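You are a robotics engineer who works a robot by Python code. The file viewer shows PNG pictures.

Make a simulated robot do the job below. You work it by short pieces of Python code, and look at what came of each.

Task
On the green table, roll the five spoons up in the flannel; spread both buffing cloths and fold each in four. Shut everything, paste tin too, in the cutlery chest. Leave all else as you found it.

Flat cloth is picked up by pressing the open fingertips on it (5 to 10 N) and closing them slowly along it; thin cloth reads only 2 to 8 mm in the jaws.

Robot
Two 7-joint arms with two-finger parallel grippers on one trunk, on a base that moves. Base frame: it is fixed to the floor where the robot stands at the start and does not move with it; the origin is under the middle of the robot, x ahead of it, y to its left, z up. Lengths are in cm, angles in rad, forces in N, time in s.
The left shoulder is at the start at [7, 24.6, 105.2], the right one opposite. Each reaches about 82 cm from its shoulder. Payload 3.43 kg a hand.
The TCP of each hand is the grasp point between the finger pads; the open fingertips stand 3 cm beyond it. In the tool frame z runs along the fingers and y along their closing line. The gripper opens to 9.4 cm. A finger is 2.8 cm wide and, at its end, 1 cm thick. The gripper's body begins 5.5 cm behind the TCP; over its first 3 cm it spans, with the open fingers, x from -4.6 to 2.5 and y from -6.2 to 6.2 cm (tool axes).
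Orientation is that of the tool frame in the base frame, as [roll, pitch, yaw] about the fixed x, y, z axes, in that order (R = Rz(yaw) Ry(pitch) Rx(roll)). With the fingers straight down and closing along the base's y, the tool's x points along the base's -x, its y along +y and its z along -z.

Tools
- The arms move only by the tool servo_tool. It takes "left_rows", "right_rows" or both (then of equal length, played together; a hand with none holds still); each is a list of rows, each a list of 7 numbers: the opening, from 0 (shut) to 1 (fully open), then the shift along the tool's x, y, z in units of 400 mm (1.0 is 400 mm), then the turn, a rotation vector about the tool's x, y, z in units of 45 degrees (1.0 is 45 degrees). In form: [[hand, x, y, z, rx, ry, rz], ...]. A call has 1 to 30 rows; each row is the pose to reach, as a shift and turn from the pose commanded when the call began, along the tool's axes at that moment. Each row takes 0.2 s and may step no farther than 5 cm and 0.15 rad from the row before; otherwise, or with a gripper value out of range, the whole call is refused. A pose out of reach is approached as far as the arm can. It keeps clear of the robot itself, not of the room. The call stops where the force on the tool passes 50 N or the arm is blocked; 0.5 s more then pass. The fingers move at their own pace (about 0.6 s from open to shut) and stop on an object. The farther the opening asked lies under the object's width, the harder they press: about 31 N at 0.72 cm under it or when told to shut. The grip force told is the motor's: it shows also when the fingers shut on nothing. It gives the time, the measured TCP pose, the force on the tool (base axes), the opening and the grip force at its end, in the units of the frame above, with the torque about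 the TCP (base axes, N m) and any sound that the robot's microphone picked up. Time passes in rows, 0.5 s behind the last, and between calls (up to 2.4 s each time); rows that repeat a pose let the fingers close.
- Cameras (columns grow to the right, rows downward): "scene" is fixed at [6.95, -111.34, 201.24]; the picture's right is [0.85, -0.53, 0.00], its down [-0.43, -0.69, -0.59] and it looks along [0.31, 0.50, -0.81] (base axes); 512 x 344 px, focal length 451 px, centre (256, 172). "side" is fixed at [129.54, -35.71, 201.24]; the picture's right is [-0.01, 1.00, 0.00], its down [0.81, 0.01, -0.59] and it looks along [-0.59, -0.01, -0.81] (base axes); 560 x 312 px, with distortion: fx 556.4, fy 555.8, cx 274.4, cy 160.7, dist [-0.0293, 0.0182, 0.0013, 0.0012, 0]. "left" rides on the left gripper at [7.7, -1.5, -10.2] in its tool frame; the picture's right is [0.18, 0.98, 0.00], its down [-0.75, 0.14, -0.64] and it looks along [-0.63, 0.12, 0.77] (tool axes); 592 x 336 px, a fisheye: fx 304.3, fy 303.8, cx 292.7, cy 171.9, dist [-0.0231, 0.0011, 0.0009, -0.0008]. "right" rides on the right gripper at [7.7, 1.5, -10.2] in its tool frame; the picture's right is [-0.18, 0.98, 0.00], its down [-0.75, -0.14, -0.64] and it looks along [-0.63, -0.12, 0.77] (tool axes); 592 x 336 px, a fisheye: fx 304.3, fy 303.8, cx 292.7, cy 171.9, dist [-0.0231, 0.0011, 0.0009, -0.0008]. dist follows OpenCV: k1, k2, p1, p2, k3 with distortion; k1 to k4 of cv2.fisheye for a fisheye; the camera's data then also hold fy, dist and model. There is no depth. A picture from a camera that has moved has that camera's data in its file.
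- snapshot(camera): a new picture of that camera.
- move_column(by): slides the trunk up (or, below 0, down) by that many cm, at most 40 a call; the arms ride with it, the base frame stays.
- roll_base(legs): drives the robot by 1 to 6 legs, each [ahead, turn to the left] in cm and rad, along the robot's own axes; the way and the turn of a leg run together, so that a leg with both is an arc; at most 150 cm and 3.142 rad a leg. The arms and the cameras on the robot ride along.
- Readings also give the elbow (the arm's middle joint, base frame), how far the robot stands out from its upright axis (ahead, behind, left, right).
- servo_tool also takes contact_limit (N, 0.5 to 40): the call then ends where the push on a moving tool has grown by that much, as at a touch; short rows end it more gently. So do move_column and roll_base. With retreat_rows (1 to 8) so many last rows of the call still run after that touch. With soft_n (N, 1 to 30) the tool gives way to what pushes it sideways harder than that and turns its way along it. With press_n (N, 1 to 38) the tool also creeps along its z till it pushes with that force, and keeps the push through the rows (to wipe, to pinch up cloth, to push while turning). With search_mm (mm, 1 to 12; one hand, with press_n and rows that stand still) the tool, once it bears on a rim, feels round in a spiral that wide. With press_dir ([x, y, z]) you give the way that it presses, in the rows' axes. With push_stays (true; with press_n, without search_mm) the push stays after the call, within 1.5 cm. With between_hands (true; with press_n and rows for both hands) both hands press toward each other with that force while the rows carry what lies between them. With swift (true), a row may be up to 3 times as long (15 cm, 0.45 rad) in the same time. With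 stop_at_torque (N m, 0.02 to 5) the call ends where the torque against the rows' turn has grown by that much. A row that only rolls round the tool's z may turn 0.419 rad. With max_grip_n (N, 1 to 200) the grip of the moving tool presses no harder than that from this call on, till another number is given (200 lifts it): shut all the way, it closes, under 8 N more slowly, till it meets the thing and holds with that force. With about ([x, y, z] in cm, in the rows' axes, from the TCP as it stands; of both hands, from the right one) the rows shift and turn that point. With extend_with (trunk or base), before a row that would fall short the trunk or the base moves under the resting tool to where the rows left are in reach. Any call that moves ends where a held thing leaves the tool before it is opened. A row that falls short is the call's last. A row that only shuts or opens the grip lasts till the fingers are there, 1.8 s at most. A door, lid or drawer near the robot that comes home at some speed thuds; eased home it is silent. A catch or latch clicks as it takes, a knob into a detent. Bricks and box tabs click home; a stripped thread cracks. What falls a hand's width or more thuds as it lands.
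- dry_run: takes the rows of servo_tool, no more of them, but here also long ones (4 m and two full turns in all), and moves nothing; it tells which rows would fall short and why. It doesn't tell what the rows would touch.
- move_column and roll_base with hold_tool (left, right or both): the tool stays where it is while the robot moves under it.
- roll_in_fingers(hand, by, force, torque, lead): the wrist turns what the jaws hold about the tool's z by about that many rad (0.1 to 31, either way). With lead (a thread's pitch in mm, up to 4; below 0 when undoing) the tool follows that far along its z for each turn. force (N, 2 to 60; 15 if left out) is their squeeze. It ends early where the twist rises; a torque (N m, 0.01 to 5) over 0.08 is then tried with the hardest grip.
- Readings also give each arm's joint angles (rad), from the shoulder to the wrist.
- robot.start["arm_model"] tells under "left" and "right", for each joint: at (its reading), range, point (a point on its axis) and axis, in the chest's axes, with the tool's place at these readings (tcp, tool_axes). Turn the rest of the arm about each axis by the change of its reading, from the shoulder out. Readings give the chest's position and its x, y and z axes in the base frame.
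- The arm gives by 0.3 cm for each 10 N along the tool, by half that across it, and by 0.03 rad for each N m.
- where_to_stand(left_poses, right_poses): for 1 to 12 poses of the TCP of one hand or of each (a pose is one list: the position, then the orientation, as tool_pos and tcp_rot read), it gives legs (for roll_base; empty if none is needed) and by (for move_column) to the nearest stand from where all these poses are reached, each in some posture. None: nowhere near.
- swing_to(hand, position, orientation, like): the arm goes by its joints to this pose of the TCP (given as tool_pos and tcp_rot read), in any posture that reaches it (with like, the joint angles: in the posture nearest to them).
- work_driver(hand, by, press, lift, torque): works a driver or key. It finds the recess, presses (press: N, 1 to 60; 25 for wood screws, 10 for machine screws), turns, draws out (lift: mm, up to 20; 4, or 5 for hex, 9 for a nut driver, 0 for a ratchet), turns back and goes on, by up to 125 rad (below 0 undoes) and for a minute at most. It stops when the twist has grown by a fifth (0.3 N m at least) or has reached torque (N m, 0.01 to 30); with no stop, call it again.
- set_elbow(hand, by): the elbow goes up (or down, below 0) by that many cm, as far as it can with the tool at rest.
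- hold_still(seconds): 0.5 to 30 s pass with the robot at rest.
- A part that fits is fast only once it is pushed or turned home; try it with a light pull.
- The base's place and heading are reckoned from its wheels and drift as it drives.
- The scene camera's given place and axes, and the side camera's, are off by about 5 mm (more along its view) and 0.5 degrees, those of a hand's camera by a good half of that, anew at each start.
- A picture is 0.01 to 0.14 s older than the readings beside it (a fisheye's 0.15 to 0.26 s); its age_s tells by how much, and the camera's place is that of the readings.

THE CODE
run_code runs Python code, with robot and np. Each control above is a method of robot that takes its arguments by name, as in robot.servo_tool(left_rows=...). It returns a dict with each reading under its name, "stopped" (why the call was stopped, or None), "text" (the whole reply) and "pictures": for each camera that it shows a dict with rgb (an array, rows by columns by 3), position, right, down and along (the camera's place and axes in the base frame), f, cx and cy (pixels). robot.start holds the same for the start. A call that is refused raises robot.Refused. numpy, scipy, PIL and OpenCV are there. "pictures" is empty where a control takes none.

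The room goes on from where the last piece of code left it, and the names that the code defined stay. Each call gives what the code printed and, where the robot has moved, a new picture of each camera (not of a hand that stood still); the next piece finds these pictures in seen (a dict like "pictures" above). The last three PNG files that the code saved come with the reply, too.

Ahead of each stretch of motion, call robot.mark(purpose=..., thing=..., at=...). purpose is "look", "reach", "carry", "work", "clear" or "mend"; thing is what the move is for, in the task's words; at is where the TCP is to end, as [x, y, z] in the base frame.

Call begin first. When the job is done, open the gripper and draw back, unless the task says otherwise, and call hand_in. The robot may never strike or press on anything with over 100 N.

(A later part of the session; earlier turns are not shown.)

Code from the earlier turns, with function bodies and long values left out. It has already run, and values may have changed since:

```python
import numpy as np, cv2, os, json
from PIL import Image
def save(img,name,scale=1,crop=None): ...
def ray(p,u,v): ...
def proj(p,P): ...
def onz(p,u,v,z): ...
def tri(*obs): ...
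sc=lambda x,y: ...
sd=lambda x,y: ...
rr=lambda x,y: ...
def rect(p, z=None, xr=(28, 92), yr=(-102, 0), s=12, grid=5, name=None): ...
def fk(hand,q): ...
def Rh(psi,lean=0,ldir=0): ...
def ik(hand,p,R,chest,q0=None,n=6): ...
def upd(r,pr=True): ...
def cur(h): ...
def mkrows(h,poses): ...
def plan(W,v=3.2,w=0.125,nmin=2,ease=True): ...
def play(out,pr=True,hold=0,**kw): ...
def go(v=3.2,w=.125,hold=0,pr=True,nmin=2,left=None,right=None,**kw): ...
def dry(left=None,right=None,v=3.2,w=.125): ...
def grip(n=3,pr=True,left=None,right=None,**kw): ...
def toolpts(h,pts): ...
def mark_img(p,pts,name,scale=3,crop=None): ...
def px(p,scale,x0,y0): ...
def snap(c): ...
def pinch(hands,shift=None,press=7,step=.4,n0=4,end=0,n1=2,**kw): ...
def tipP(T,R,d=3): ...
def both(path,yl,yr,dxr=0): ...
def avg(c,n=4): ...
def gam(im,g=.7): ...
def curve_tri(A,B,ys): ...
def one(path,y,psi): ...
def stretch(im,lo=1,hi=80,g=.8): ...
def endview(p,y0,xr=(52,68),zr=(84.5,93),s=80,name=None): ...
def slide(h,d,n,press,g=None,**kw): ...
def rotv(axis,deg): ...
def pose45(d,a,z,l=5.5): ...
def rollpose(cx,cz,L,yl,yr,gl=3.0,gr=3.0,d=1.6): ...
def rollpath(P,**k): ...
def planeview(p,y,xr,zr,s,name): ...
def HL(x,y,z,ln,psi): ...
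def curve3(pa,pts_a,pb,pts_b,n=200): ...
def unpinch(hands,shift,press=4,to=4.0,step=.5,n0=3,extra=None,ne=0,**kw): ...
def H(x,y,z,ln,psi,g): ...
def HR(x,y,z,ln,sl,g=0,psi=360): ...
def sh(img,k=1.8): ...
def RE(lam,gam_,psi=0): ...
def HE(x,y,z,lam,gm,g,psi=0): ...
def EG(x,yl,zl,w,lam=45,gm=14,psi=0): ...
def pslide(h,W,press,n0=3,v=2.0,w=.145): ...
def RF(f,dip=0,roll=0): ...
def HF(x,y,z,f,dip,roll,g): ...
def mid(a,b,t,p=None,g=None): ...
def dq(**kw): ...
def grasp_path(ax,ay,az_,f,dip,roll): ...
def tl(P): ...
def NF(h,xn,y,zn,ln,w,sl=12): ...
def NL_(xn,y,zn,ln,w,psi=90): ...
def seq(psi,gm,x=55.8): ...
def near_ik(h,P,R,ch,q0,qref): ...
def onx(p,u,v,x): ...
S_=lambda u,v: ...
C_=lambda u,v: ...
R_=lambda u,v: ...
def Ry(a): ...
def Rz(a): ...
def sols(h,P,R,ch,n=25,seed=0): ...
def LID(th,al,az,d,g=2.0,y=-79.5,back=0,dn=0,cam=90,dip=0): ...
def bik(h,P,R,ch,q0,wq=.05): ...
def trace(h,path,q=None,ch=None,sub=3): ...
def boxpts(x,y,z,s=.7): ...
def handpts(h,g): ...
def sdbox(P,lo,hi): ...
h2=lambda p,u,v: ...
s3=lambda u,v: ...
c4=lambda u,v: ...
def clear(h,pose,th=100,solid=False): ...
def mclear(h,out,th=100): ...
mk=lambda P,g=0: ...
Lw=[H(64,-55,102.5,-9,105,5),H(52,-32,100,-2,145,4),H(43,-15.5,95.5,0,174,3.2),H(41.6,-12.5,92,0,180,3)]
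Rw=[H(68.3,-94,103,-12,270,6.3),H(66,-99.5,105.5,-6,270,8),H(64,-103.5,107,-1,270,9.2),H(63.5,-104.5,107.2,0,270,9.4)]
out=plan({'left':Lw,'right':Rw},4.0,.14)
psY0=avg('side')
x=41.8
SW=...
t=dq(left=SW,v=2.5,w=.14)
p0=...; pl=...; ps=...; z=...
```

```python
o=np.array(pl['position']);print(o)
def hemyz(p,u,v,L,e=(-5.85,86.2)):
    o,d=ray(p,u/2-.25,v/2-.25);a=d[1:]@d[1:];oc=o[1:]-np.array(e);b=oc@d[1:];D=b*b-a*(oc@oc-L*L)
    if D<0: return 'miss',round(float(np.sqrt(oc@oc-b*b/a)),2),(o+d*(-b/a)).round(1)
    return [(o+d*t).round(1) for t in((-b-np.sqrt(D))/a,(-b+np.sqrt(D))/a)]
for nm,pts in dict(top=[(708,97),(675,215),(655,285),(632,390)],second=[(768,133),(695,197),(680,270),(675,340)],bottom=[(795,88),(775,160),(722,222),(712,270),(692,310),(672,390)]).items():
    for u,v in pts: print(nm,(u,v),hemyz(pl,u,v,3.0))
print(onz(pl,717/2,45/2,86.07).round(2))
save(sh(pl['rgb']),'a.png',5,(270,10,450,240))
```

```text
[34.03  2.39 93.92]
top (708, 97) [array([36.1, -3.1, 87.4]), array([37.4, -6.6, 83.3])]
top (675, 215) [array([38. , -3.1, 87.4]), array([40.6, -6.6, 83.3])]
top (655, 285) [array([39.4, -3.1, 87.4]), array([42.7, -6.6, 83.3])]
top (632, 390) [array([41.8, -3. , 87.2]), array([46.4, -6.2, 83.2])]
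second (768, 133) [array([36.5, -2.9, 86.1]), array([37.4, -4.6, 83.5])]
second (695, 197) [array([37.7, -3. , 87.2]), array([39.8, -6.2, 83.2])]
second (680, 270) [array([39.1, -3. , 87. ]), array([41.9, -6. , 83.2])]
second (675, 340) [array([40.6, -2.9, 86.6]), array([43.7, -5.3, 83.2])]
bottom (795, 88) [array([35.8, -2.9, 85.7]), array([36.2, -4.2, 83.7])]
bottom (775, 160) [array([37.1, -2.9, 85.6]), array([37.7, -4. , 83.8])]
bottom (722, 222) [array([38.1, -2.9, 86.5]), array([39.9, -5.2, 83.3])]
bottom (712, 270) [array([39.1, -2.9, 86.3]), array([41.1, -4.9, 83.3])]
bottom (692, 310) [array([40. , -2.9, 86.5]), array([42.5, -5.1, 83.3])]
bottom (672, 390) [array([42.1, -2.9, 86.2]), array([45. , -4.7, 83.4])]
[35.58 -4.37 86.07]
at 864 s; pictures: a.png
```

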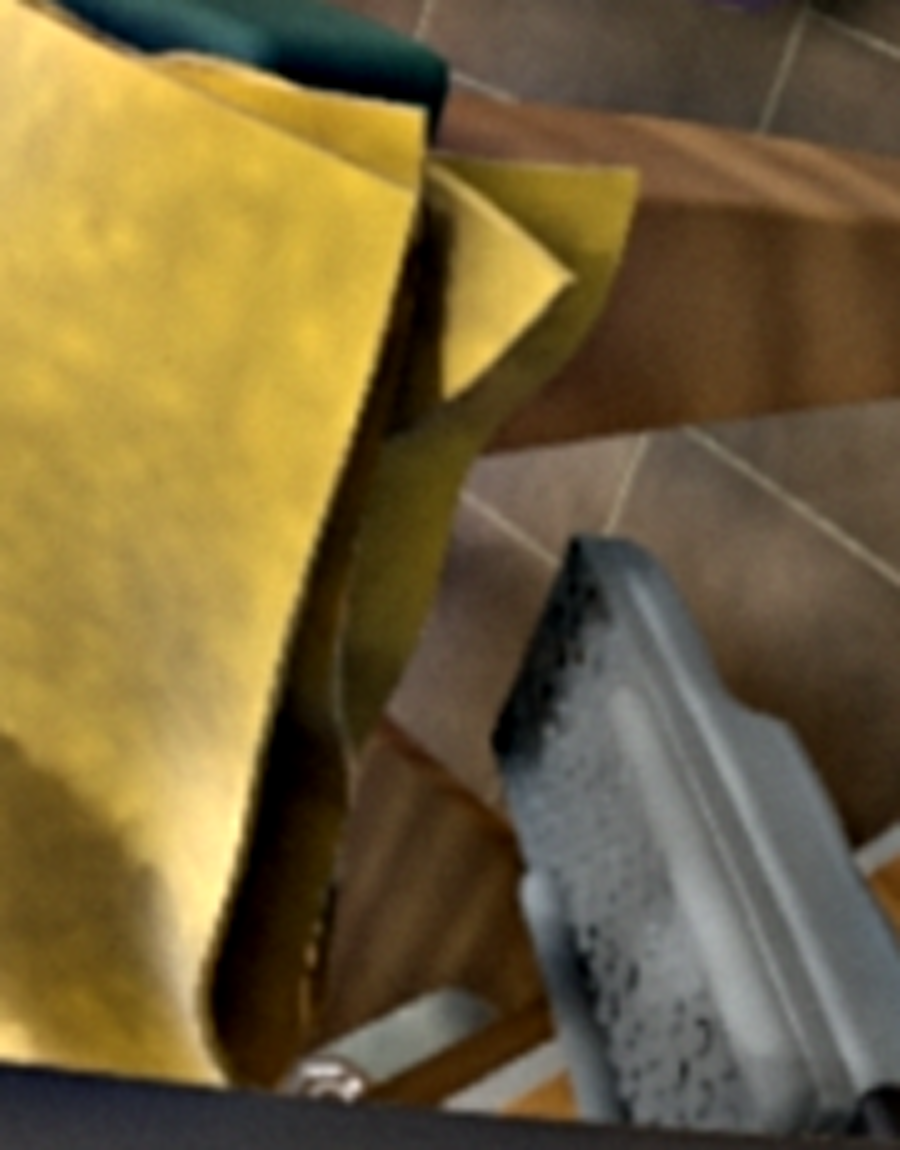

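```python
for u,v in[(1087,140),(1085,163),(1060,135)]: print('leg foot',onz(pl,u/2-.25,v/2-.25,0).round(1))
for u,v in[(720,58),(800,65),(740,200),(800,190),(900,180),(900,85)]:
    print((u,v),[onz(pl,u/2-.25,v/2-.25,z).round(1) for z in(83.5,78,70,50)])
im=cv2.resize(sh(pl['rgb']),None,fx=3,fy=3,interpolation=cv2.INTER_CUBIC).copy()
def dl(im,p,a,b,c,s=3,n=30):
    uv=proj(p,np.linspace(a,b,n));cv2.polylines(im,[((uv+.5)*s-.5).astype(np.int32)],False,c,1)
dl(im,pl,(35.3,-5.85,86.07),(60,-5.85,86.07),(255,0,0));dl(im,pl,(35.3,-5.85,83.55),(60,-5.85,83.55),(0,0,255));dl(im,pl,(35.3,-5.85,86.07),(35.3,-20,86.07),(255,0,0));dl(im,pl,(35.3,-5.85,86.07),(35.3,-5.85,83.55),(255,0,0))
for xx in(40.4,43.2): dl(im,pl,(xx,-5.85,86.07),(xx,-5.85,83.55),(0,255,255));dl(im,pl,(xx,-5.85,86.07),(xx,-2.85,86.07),(0,255,255))
Image.fromarray(im[0:760,750:1700]).save('a.png')
```

```text
leg foot [37. -8.  0.]
leg foot [40.1 -6.9  0. ]
leg foot [ 38.7 -12.1   0. ]
(720, 58) [array([36.3, -6.4, 83.5]), array([ 37.6, -11.1,  78. ]), array([ 39.3, -17.8,  70. ]), array([ 43.8, -34.8,  50. ])]
(800, 65) [array([35.7, -4.4, 83.5]), array([36.6, -8. , 78. ]), array([ 37.9, -13.2,  70. ]), array([ 41.2, -26.2,  50. ])]
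(740, 200) [array([39.1, -4.7, 83.5]), array([41.8, -8.5, 78. ]), array([ 45.6, -14. ,  70. ]), array([ 55.4, -27.6,  50. ])]
(800, 190) [array([38.1, -3.4, 83.5]), array([40.3, -6.5, 78. ]), array([ 43.4, -10.9,  70. ]), array([ 51.2, -22.1,  50. ])]
(900, 180) [array([36.8, -1.5, 83.5]), array([38.3, -3.6, 78. ]), array([40.4, -6.6, 70. ]), array([ 45.7, -14.1,  50. ])]
(900, 85) [array([35.2, -2.2, 83.5]), array([35.8, -4.6, 78. ]), array([36.7, -8.2, 70. ]), array([ 39., -17.,  50.])]
at 864 s; pictures: a.png
```

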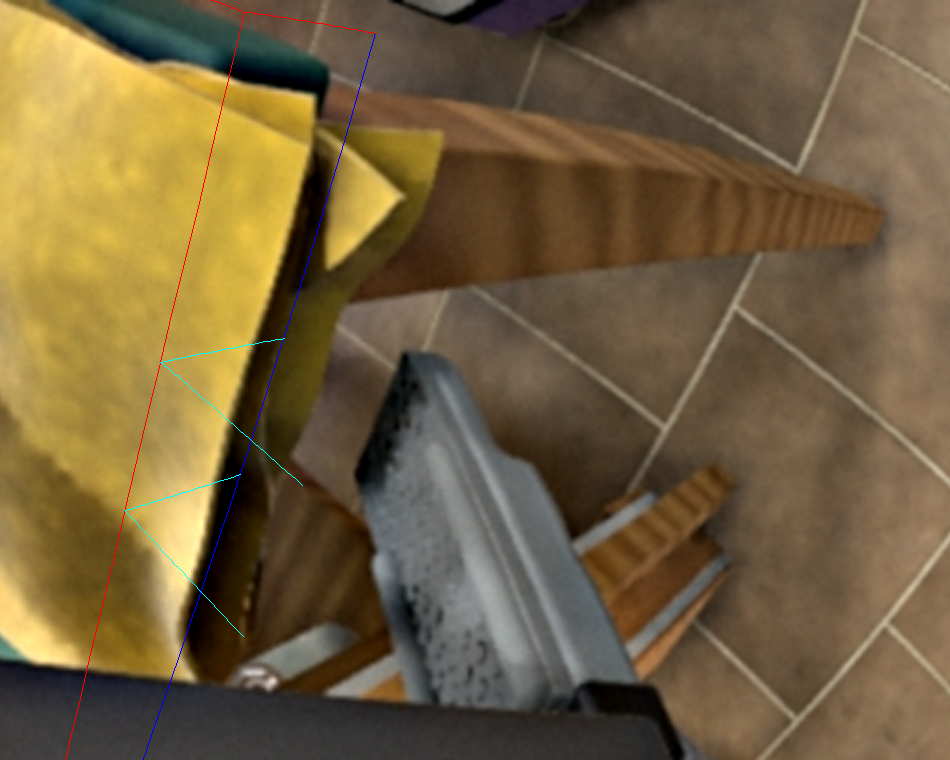

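```python
G=[EG(x,-6.75,81.6,8.8,55,0,180),EG(x,-6.75,82.25,8.8,55,0,180),EG(x,-5.9,82.7,8.8,55,0,180),EG(x,-5.25,83.5,8.2,55,0,180),EG(x,-5.0,84.7,6.4,56,0,180),EG(x,-5.1,85.8,4.4,57,0,180)]
G2=[EG(x,-5.3,86.5,2.6,57,0,180),EG(x,-5.45,86.85,1.2,56,0,180),EG(x,-5.5,87.1,0,56,0,180)]
t=dq(left=G+G2,v=.7);print(t)
if 'every row is in reach' in t:
    r=go(left=G,v=.6,contact_limit=6)
    pl=avg('left');save(pl['rgb'],'a.png',2);ps=avg('side');save(sh(ps['rgb'])[90:190,320:450],'b.png',7);save(sh(pl['rgb']),'c.png',5,(220,10,420,240))
```

```text
every row is in reach
t 867.0 stopped: None
  left [41.79, -3.81, 89.19] [-2.152, 0.0, -3.14] F [0.2, -1.5, -0.3] w 4.44 g 0.0 q [ 2.16  1.93  0.73  1.27 -0.03 -2.28  0.24] el [16.4, -7.0, 110.7]
  right [63.49, -104.48, 110.2] [-3.142, -0.002, -1.571] F [0.6, 0.4, -0.2] w 9.25 g 0.1 q [ 1.46  1.25  2.04  1.58 -0.6  -2.52 -0.27] el [32.8, -110.8, 117.3]
at 867 s; pictures: scene, left, side, a.png, b.png, c.png
```

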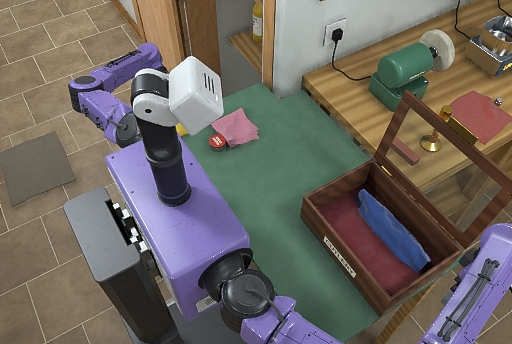

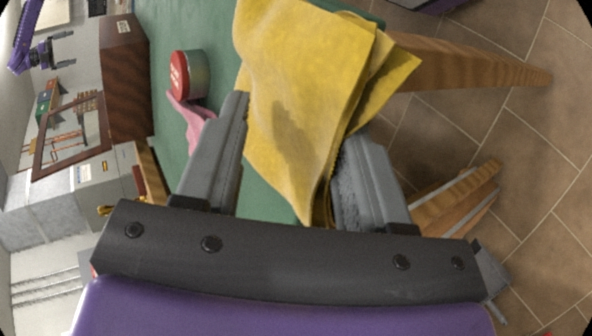

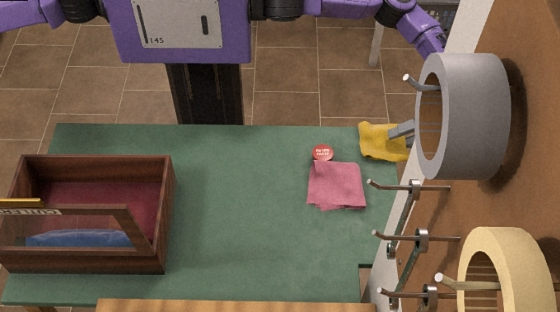

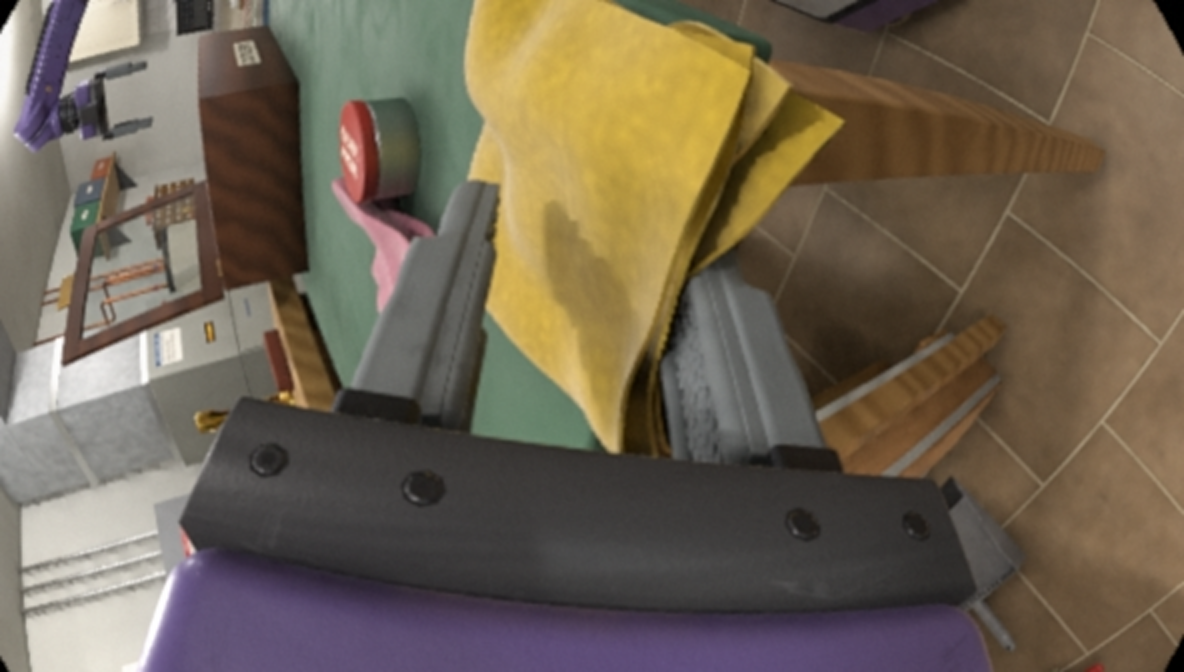

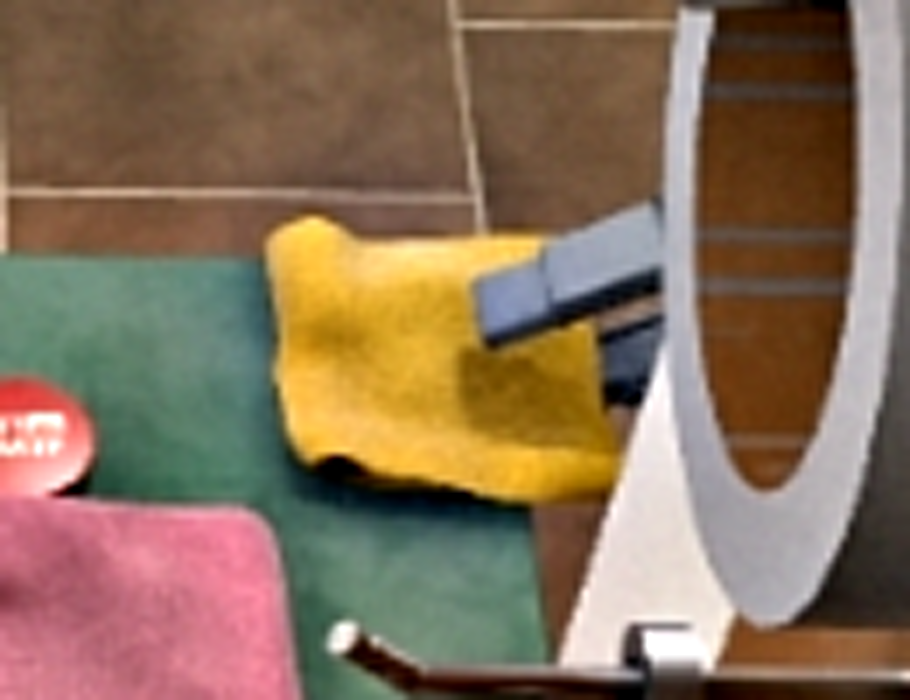

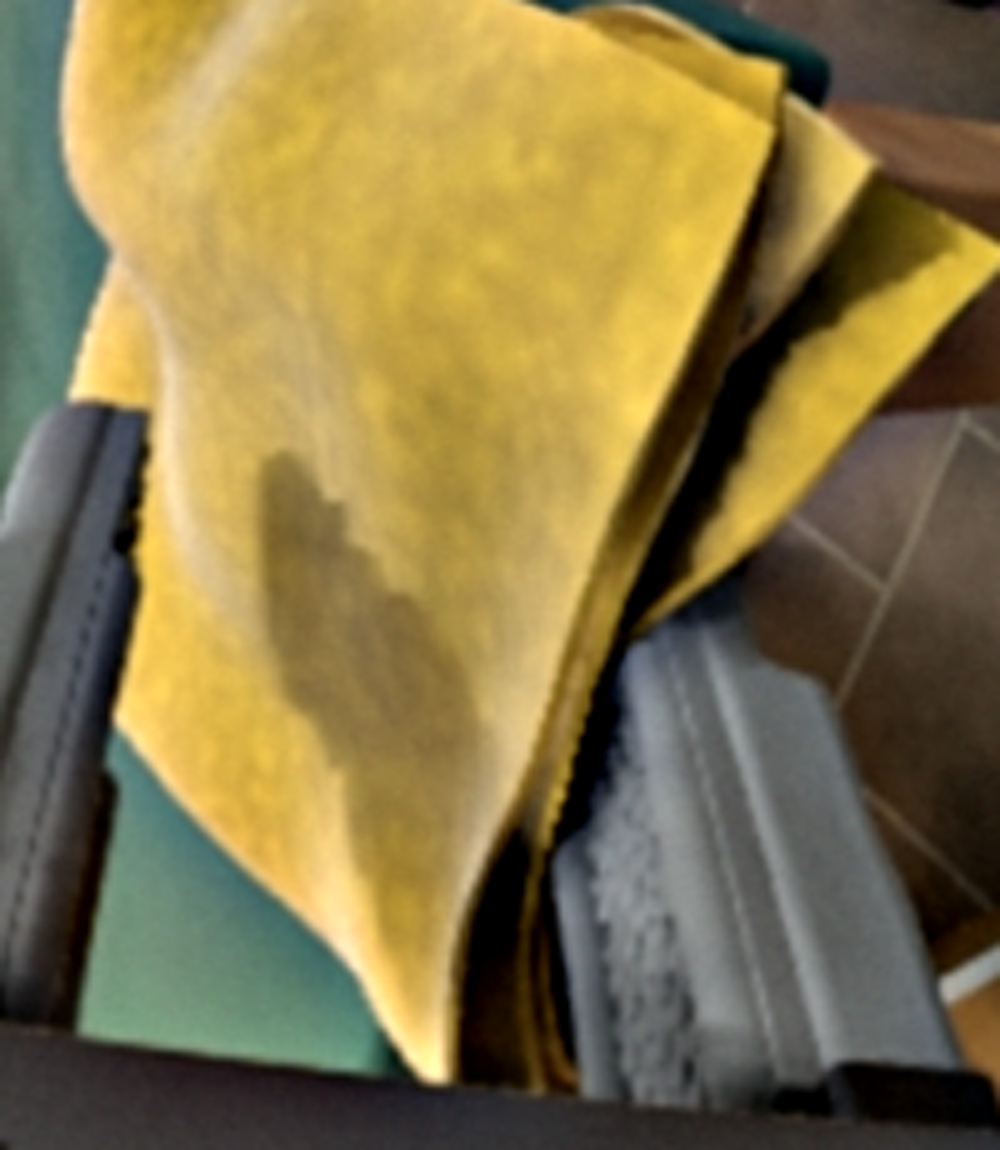

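```python
r=go(left=G2,v=.45,hold=1)
pl=avg('left');save(pl['rgb'],'a.png',2);ps=avg('side');save(sh(ps['rgb'])[90:190,320:450],'b.png',7)
```

```text
t 868.4 stopped: None
  left [41.78, -2.97, 88.81] [-2.152, 0.002, -3.14] F [0.3, -1.6, 0.2] w 0.64 g 5.9 q [ 2.17  1.9   0.68  1.21 -0.01 -2.28  0.2 ] el [17.2, -6.8, 110.9]
  right [63.47, -104.49, 110.21] [-3.142, -0.002, -1.571] F [0.5, 0.3, -0.1] w 9.25 g 0.0 q [ 1.46  1.25  2.04  1.58 -0.6  -2.52 -0.27] el [32.8, -110.8, 117.3]
at 868 s; pictures: scene, left, side, a.png, b.png
```

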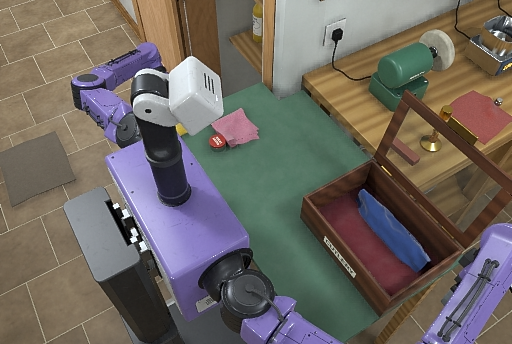

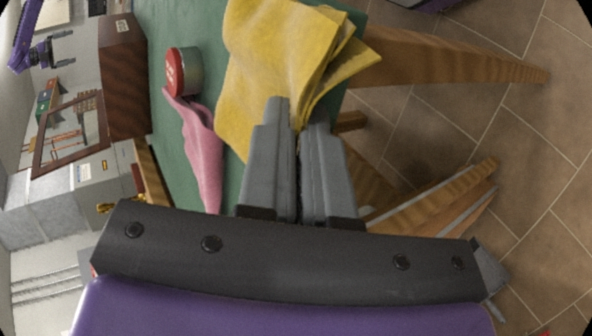

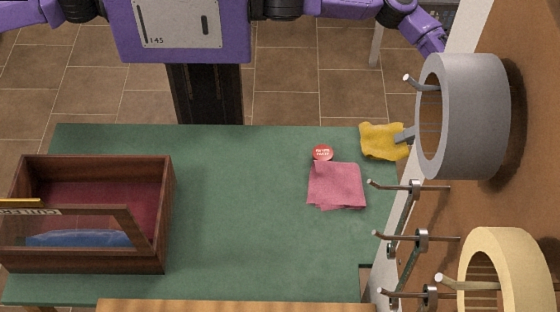

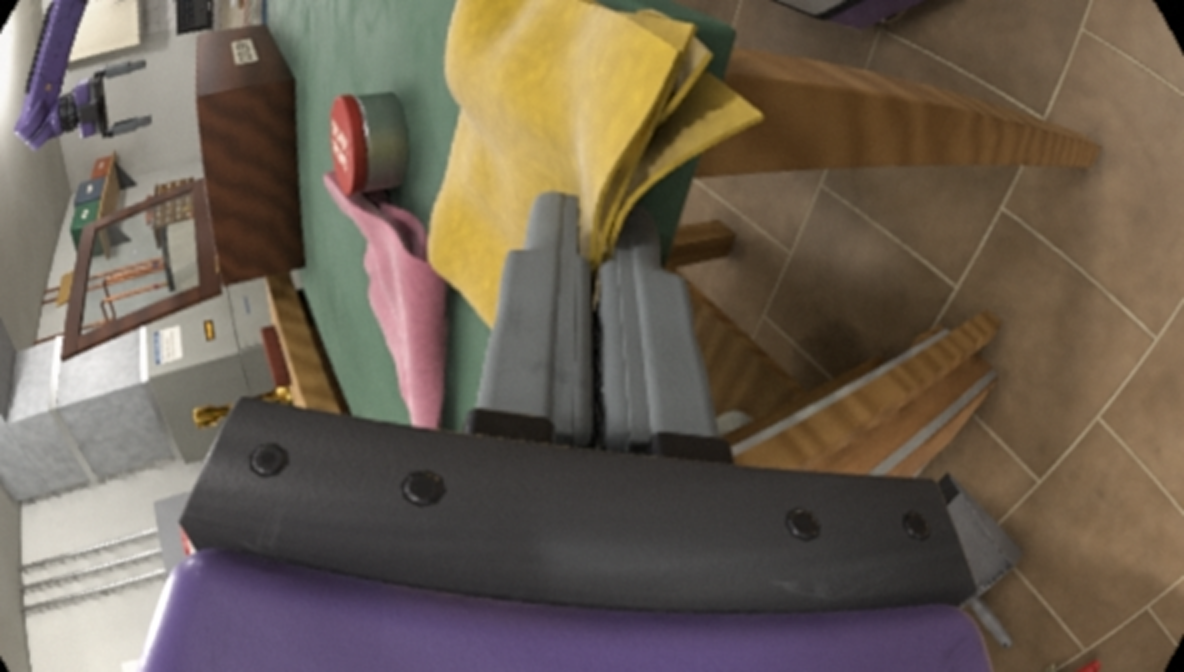

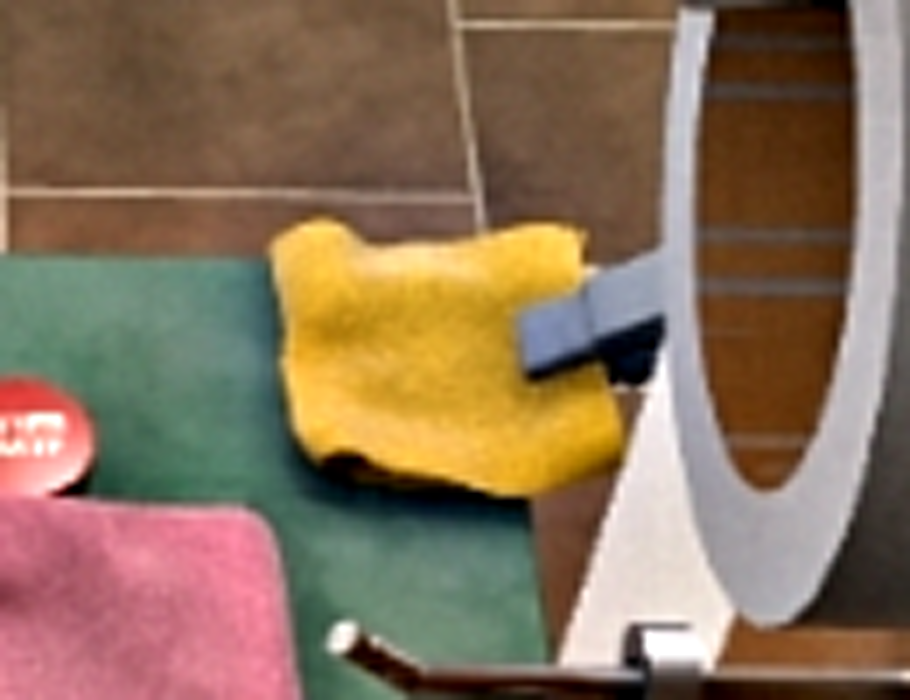

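```python
robot.mark(purpose='carry',thing='yellow buffing cloth',at=[61,-83.3,91.2])
r=go(left=[HE(41.8,-5.9,89.5,54,0,0,180),HE(41.9,-7.3,93.5,50,0,0,180),HE(42.3,-9.5,98,46,0,0,180),HE(44,-14,102,42,0,0,180)],v=1.8)
pl=avg('left');save(pl['rgb'],'a.png',2);ps=avg('side');save(sh(ps['rgb'])[70:190,300:450],'b.png',7)
```

```text
t 871.2 stopped: None
  left [43.99, -12.09, 104.16] [-2.414, -0.004, -3.14] F [-0.3, -0.8, 0.0] w 0.62 g 6.1 q [ 1.95  2.06  1.37  1.88 -0.12 -2.3   0.84] el [12.0, -7.81, 112.6]
  right [63.49, -104.49, 110.2] [-3.142, -0.002, -1.571] F [0.4, 0.2, 0.3] w 9.25 g 0.1 q [ 1.46  1.25  2.04  1.58 -0.61 -2.52 -0.27] el [32.7, -110.9, 117.3]
at 871 s; pictures: scene, left, side, a.png, b.png
```

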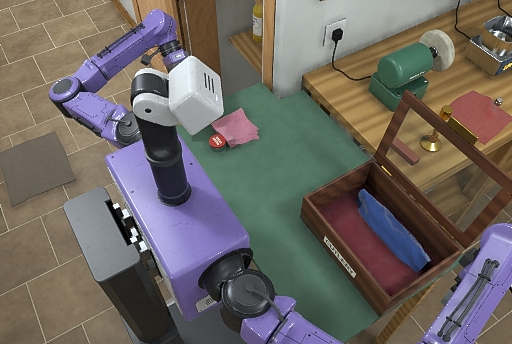

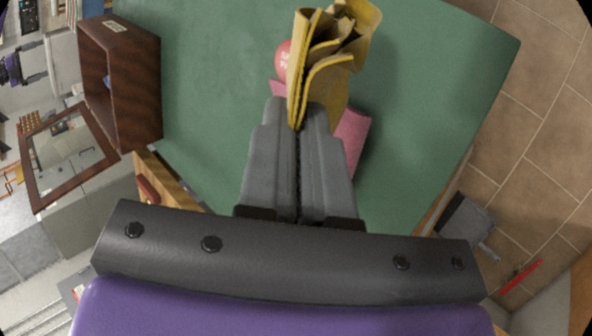

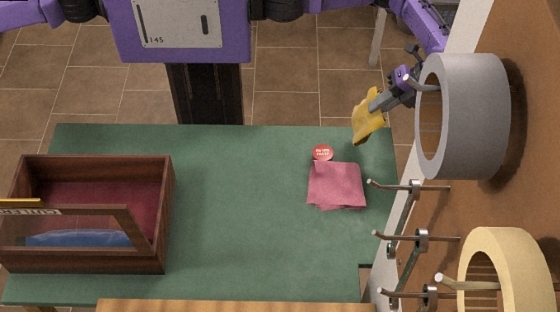

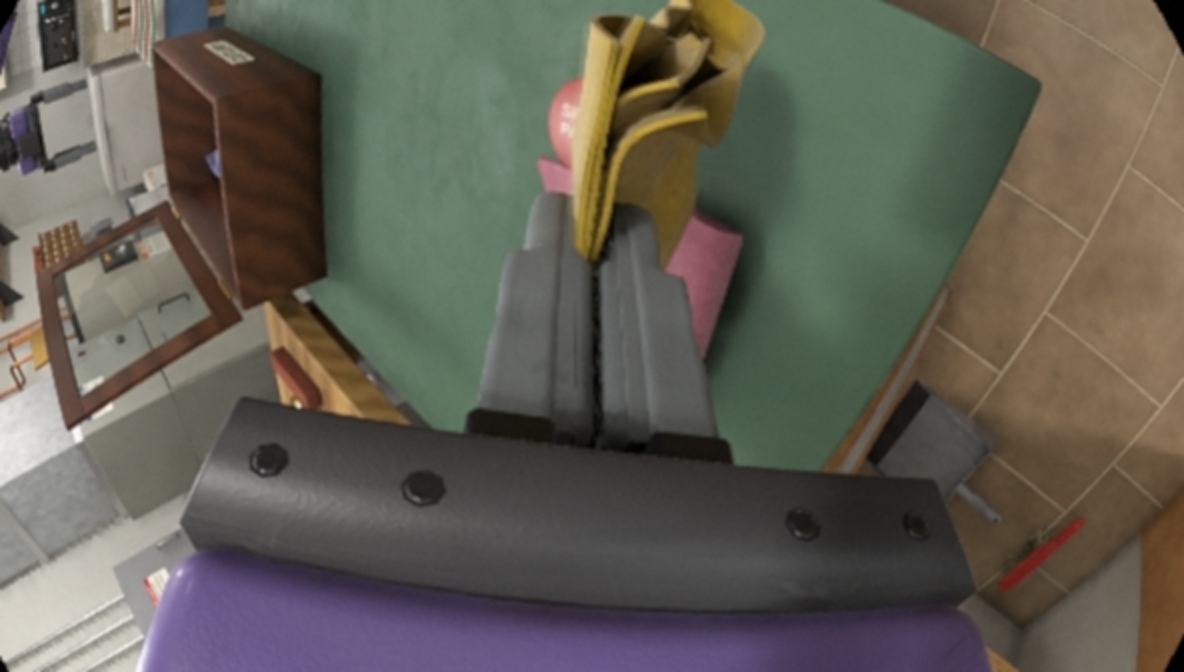

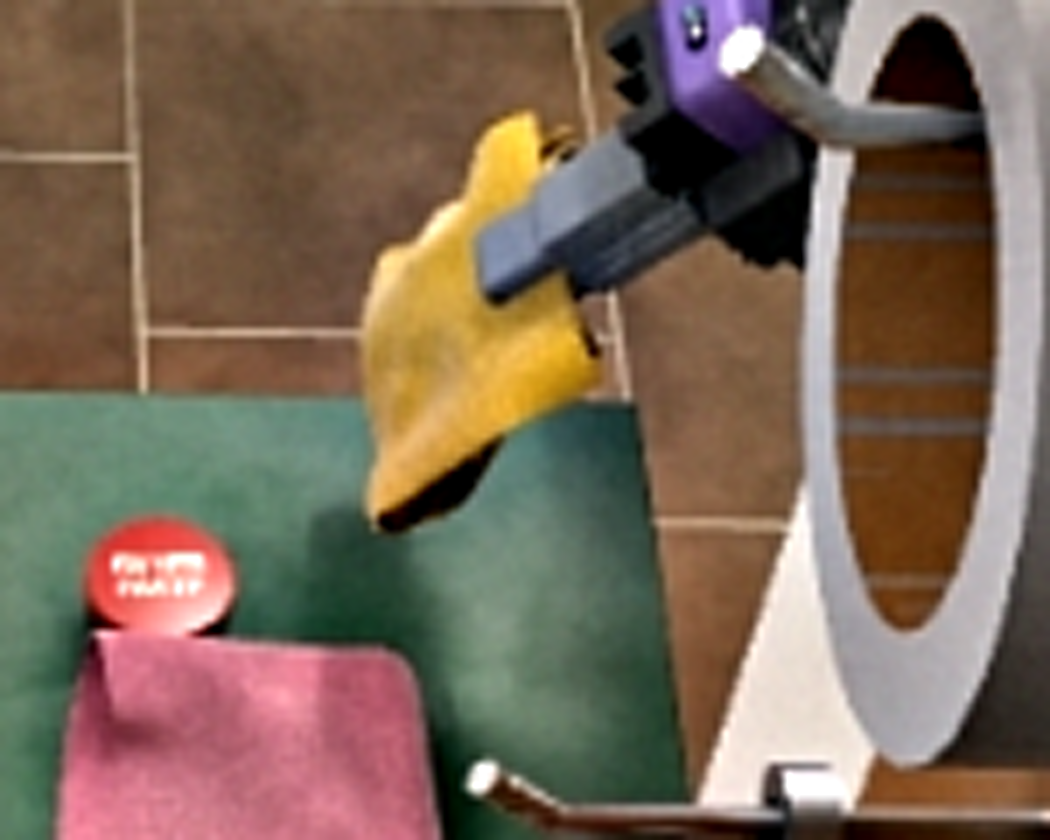

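```python
print('far fold corner',onx(ps,300+385/7,70+528/7,49.3).round(1),'near top corner',onx(ps,300+520/7,70+115/7,37.9).round(1),'near fold',onx(ps,300+385/7,70+258/7,37.9).round(1))
def handpts(h,g):
    s=1 if h=='right' else -1
    return {'fing':np.vstack([boxpts((-1.4,1.4),(k*g/2,k*(g/2+1)),(0,3),.35) for k in(1,-1)]+[boxpts((-1.4,1.4),(k*g/2,k*(g/2+1.7)),(-5.5,0),.5) for k in(1,-1)]),
     'body':boxpts((-4.6,2.5),(-6.2,6.2),(-8.5,-5.5)),'rear':boxpts((-6.5,4),(-6.2,6.2),(-19,-8.5),1),'cam':boxpts((6,10.5),(s*1.5-1.9,s*1.5+1.9),(-13.5,-8.9))}
C=[HE(48,-26,106.5,42,0,0,180),HE(55,-50,109.5,42,0,0,180),HE(60.2,-74,109,42,0,0,180),HE(61,-85,105.5,42,0,0,180),HE(61,-88.6,100,42,0,0,180),HE(61,-89,97.6,42,0,0,180)]
D=[HE(61,-88.8,95,41,0,0,180),HE(61,-87.2,92,37,0,0,180),HE(61,-85.8,89.8,33,0,0,180),HE(61,-85,88.7,30,0,0,180)]
out=plan({'left':C+D},3.2,.12)['left'];print(mclear('left',out));print(clear('left',D[-1]))
t=dq(left=C+D);print(t);t=dq(left=C);print(t)
if 'every row is in reach' in t:
    r=go(left=C,v=3.2)
    pl=avg('left');save(pl['rgb'],'a.png',2);pr_=avg('right');save(pr_['rgb'],'b.png',2);pc=avg('scene');save(pc['rgb'],'c.png',4,(280,100,512,344));ps=avg('side')
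```

```text
far fold corner [ 49.3 -17.9  97. ] near top corner [ 37.9 -13.4 105.1] near fold [ 37.9 -17.1  97.8]
[46.2, 43.7, 41.1, 38.4, 35.7, 33.0, 30.4, 27.8, 25.2, 22.8, 20.4, 18.2, 16.2, 14.2, 12.6, 11.5, 11.2, 11.6, 11.8, 11.8, 11.8, 11.4, 10.6, 9.5, 8.0, 6.2, 5.2, 3.5, 2.9, 2.0, 1.4]
{'fing': (5.5, 15.5, 32.1), 'body': (4.4, 12.3, 26.4), 'rear': (2.9, 10.4, 18.7), 'cam': (1.4, 22.9, 32.5)}
every row is in reach
every row is in reach
t 877.4 stopped: None
  left [60.74, -87.06, 99.9] [-2.409, 0.004, 3.133] F [0.1, -1.3, 0.6] w 0.64 g 6.2 q [ 1.73 -0.19  1.28  1.16 -0.8  -0.76  1.32] el [49.4, -43.5, 120.8]
  right [63.49, -104.52, 110.2] [-3.142, -0.002, -1.571] F [0.4, 0.5, -0.2] w 9.25 g 0.0 q [ 1.46  1.25  2.04  1.58 -0.61 -2.52 -0.27] el [32.7, -110.9, 117.3]
at 877 s; pictures: scene, left, side, a.png, b.png, c.png
```

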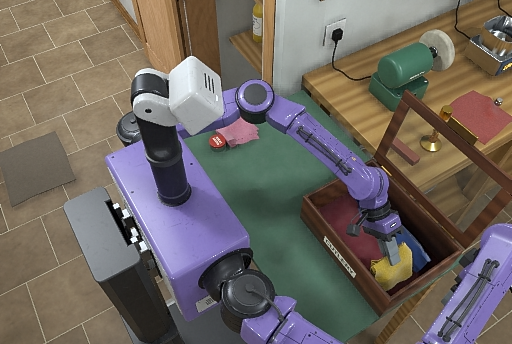

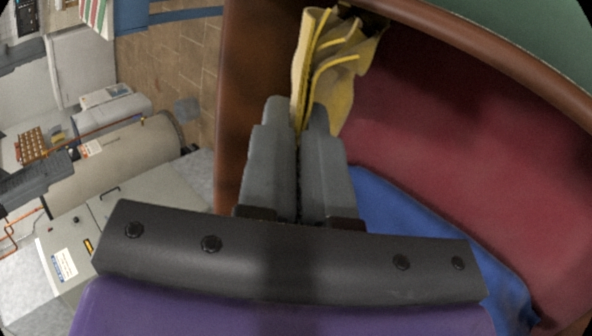

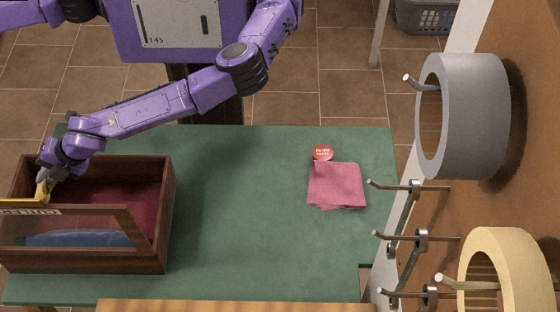

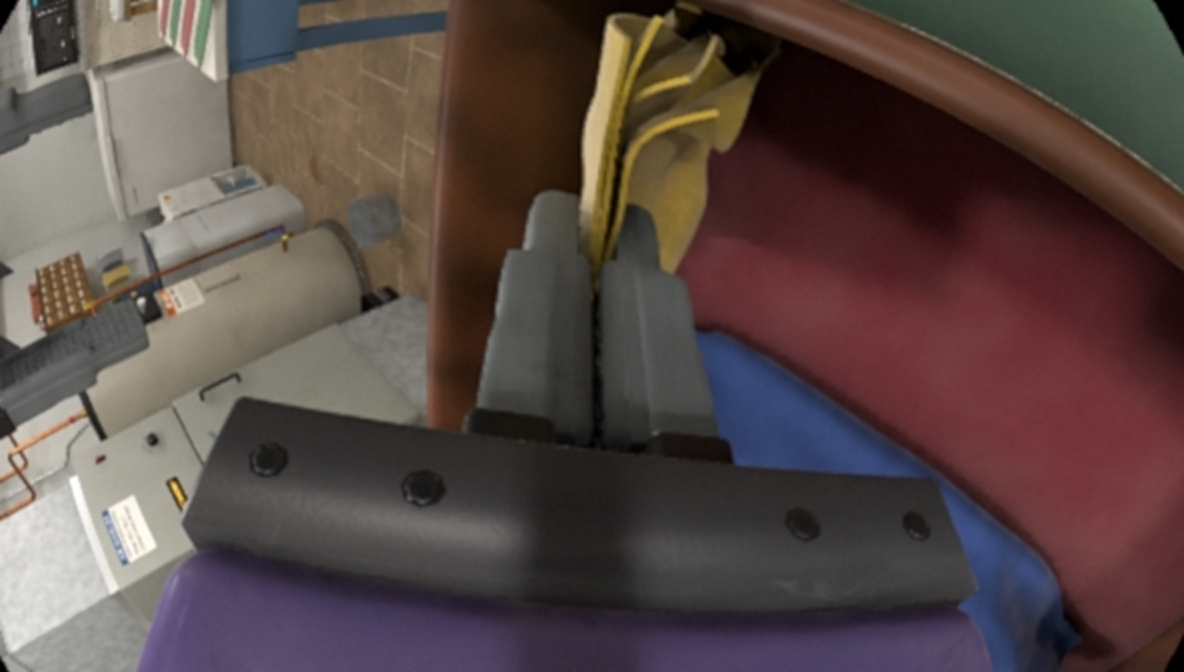

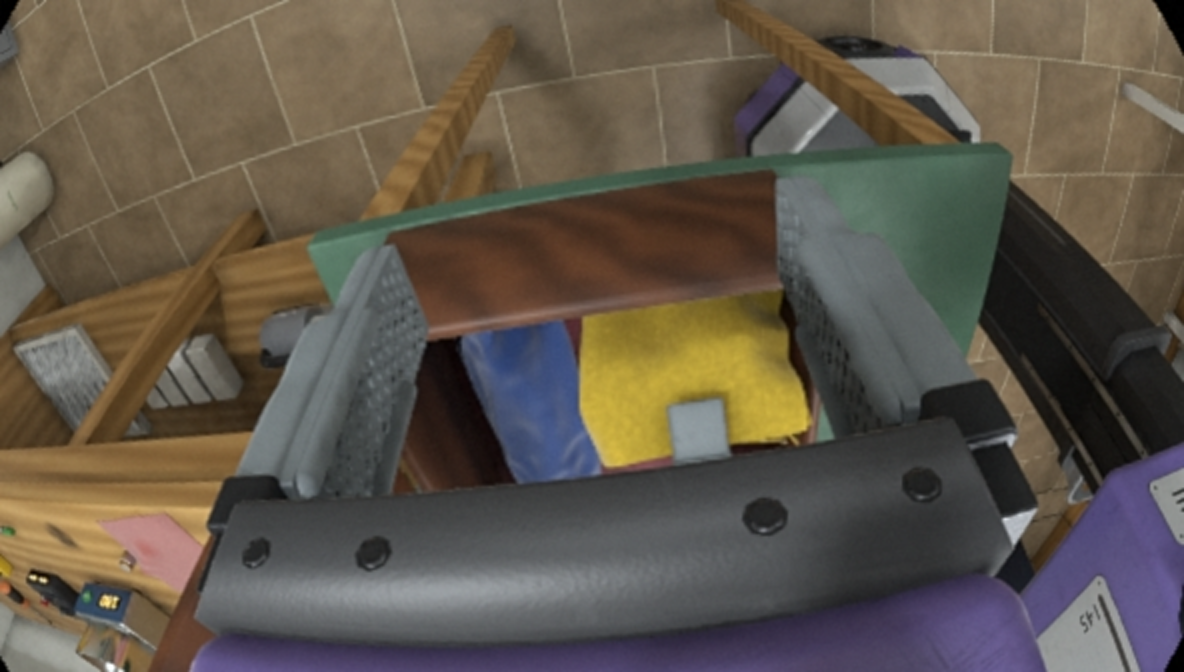

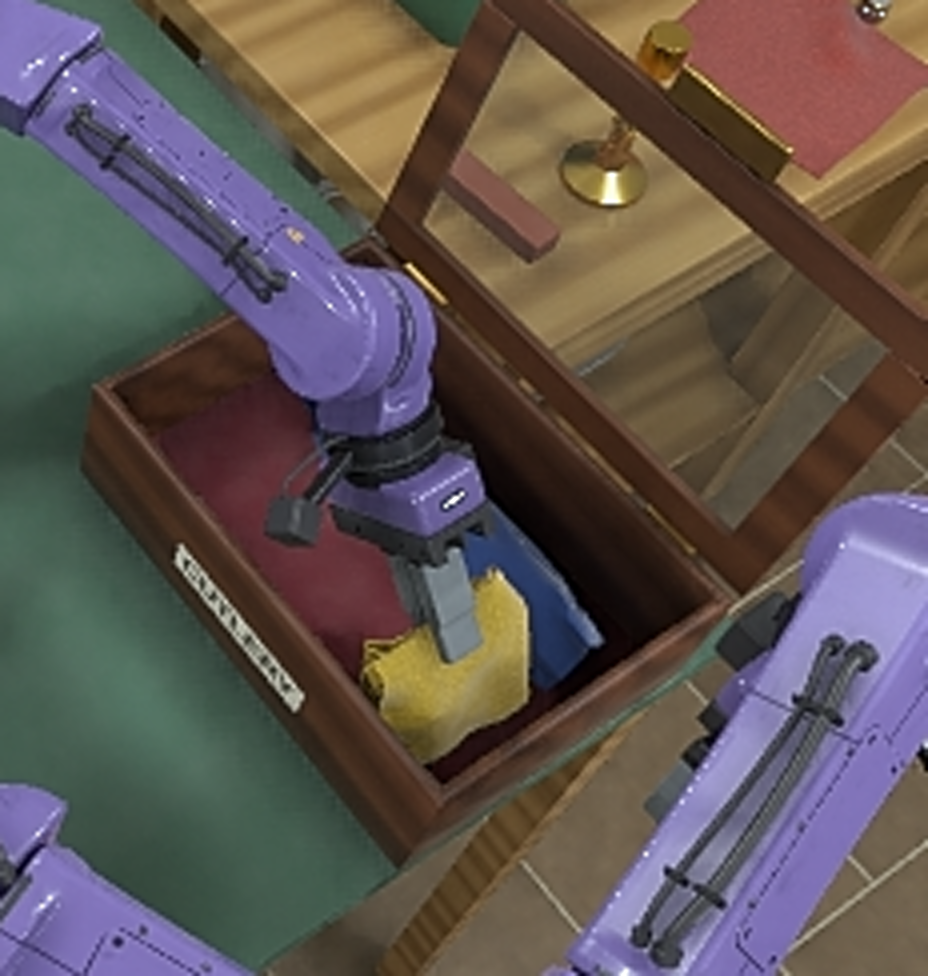

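```python
c4=lambda u,v,p=None:(pc if p is None else p,280+u/4-.375,100+v/4-.375)
print('near top',tri(h2(pr_,808,428),c4(382,700)),'far top',tri(h2(pr_,610,465),c4(497,572)))
for y in(-90,-92,-93.5):
    f=lambda u,v:(lambda o,d:(o+d*(y-o[1])/d[1]).round(1))(*ray(*h2(pr_,u,v)))
    print(y,f(783,295),f(788,360),f(582,320),f(582,390))
for xx in(55.2,55.8): print('near fold',onx(*c4(420,762),xx).round(1),onx(*h2(pl,775,45),xx).round(1),onx(*h2(pl,680,8),xx).round(1))
print('far fold',onx(*c4(527,700),66.5).round(1))
```

```text
near top (array([ 54.38, -89.17, 100.45]), [0.87, 0.87]) far top (array([ 65.41, -86.98, 100.03]), [0.02, 0.02])
-90 [ 54.  -90.   91.4] [ 55.2 -90.   97.1] [ 66.4 -90.   91. ] [ 66.4 -90.   97.1]
-92 [ 54.7 -92.   94. ] [ 55.8 -92.   99.2] [ 66.  -92.   93.6] [ 66.  -92.   99.2]
-93.5 [ 55.3 -93.5  95.9] [ 56.3 -93.5 100.7] [ 65.7 -93.5  95.6] [ 65.7 -93.5 100.8]
near fold [ 55.2 -93.   95.5] [ 55.2 -88.5  91.4] [ 55.2 -92.6  90.4]
near fold [ 55.8 -92.8  94.2] [ 55.8 -90.5  86.8] [ 55.8 -95.7  85.5]
far fold [ 66.5 -92.5  90. ]
at 877 s; pictures: none, as the robot has not moved
```

```python
D=[HE(61.8,-89.7,96,42,0,0,180),HE(61.8,-89.3,94.2,41,0,0,180),HE(61.8,-87.4,91.8,38,0,0,180),HE(61.8,-85.8,89.8,35,0,0,180),HE(61.8,-84.9,88.8,33,0,0,180)]
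print(clear('left',D[-1]));t=dq(left=D);print(t)
if 'every row is in reach' in t:
    r=go(left=D,v=1.0,contact_limit=6)
    pl=avg('left');save(pl['rgb'],'a.png',2);pr_=avg('right');save(pr_['rgb'],'b.png',4,(200,120,420,260));pc=avg('scene');save(pc['rgb'],'c.png',6,(330,190,460,320));ps=avg('side')
```

```text
{'fing': (6.3, 14.7, 31.6), 'body': (5.2, 11.5, 25.7), 'rear': (3.7, 9.6, 18.1), 'cam': (1.1, 22.1, 31.9)}
every row is in reach
t 882.2 stopped: None
  left [61.78, -83.29, 91.26] [-2.564, -0.002, -3.138] F [-0.3, -1.0, 0.1] w 0.62 g 6.0 q [ 1.65 -0.2   1.15  1.12 -0.83 -0.78  1.31] el [49.6, -43.6, 118.2]
  right [63.49, -104.52, 110.19] [-3.142, -0.002, -1.571] F [0.5, 0.3, -0.3] w 9.25 g 0.1 q [ 1.46  1.25  2.04  1.58 -0.61 -2.52 -0.27] el [32.7, -110.9, 117.4]
at 882 s; pictures: scene, left, side, a.png, b.png, c.png
```

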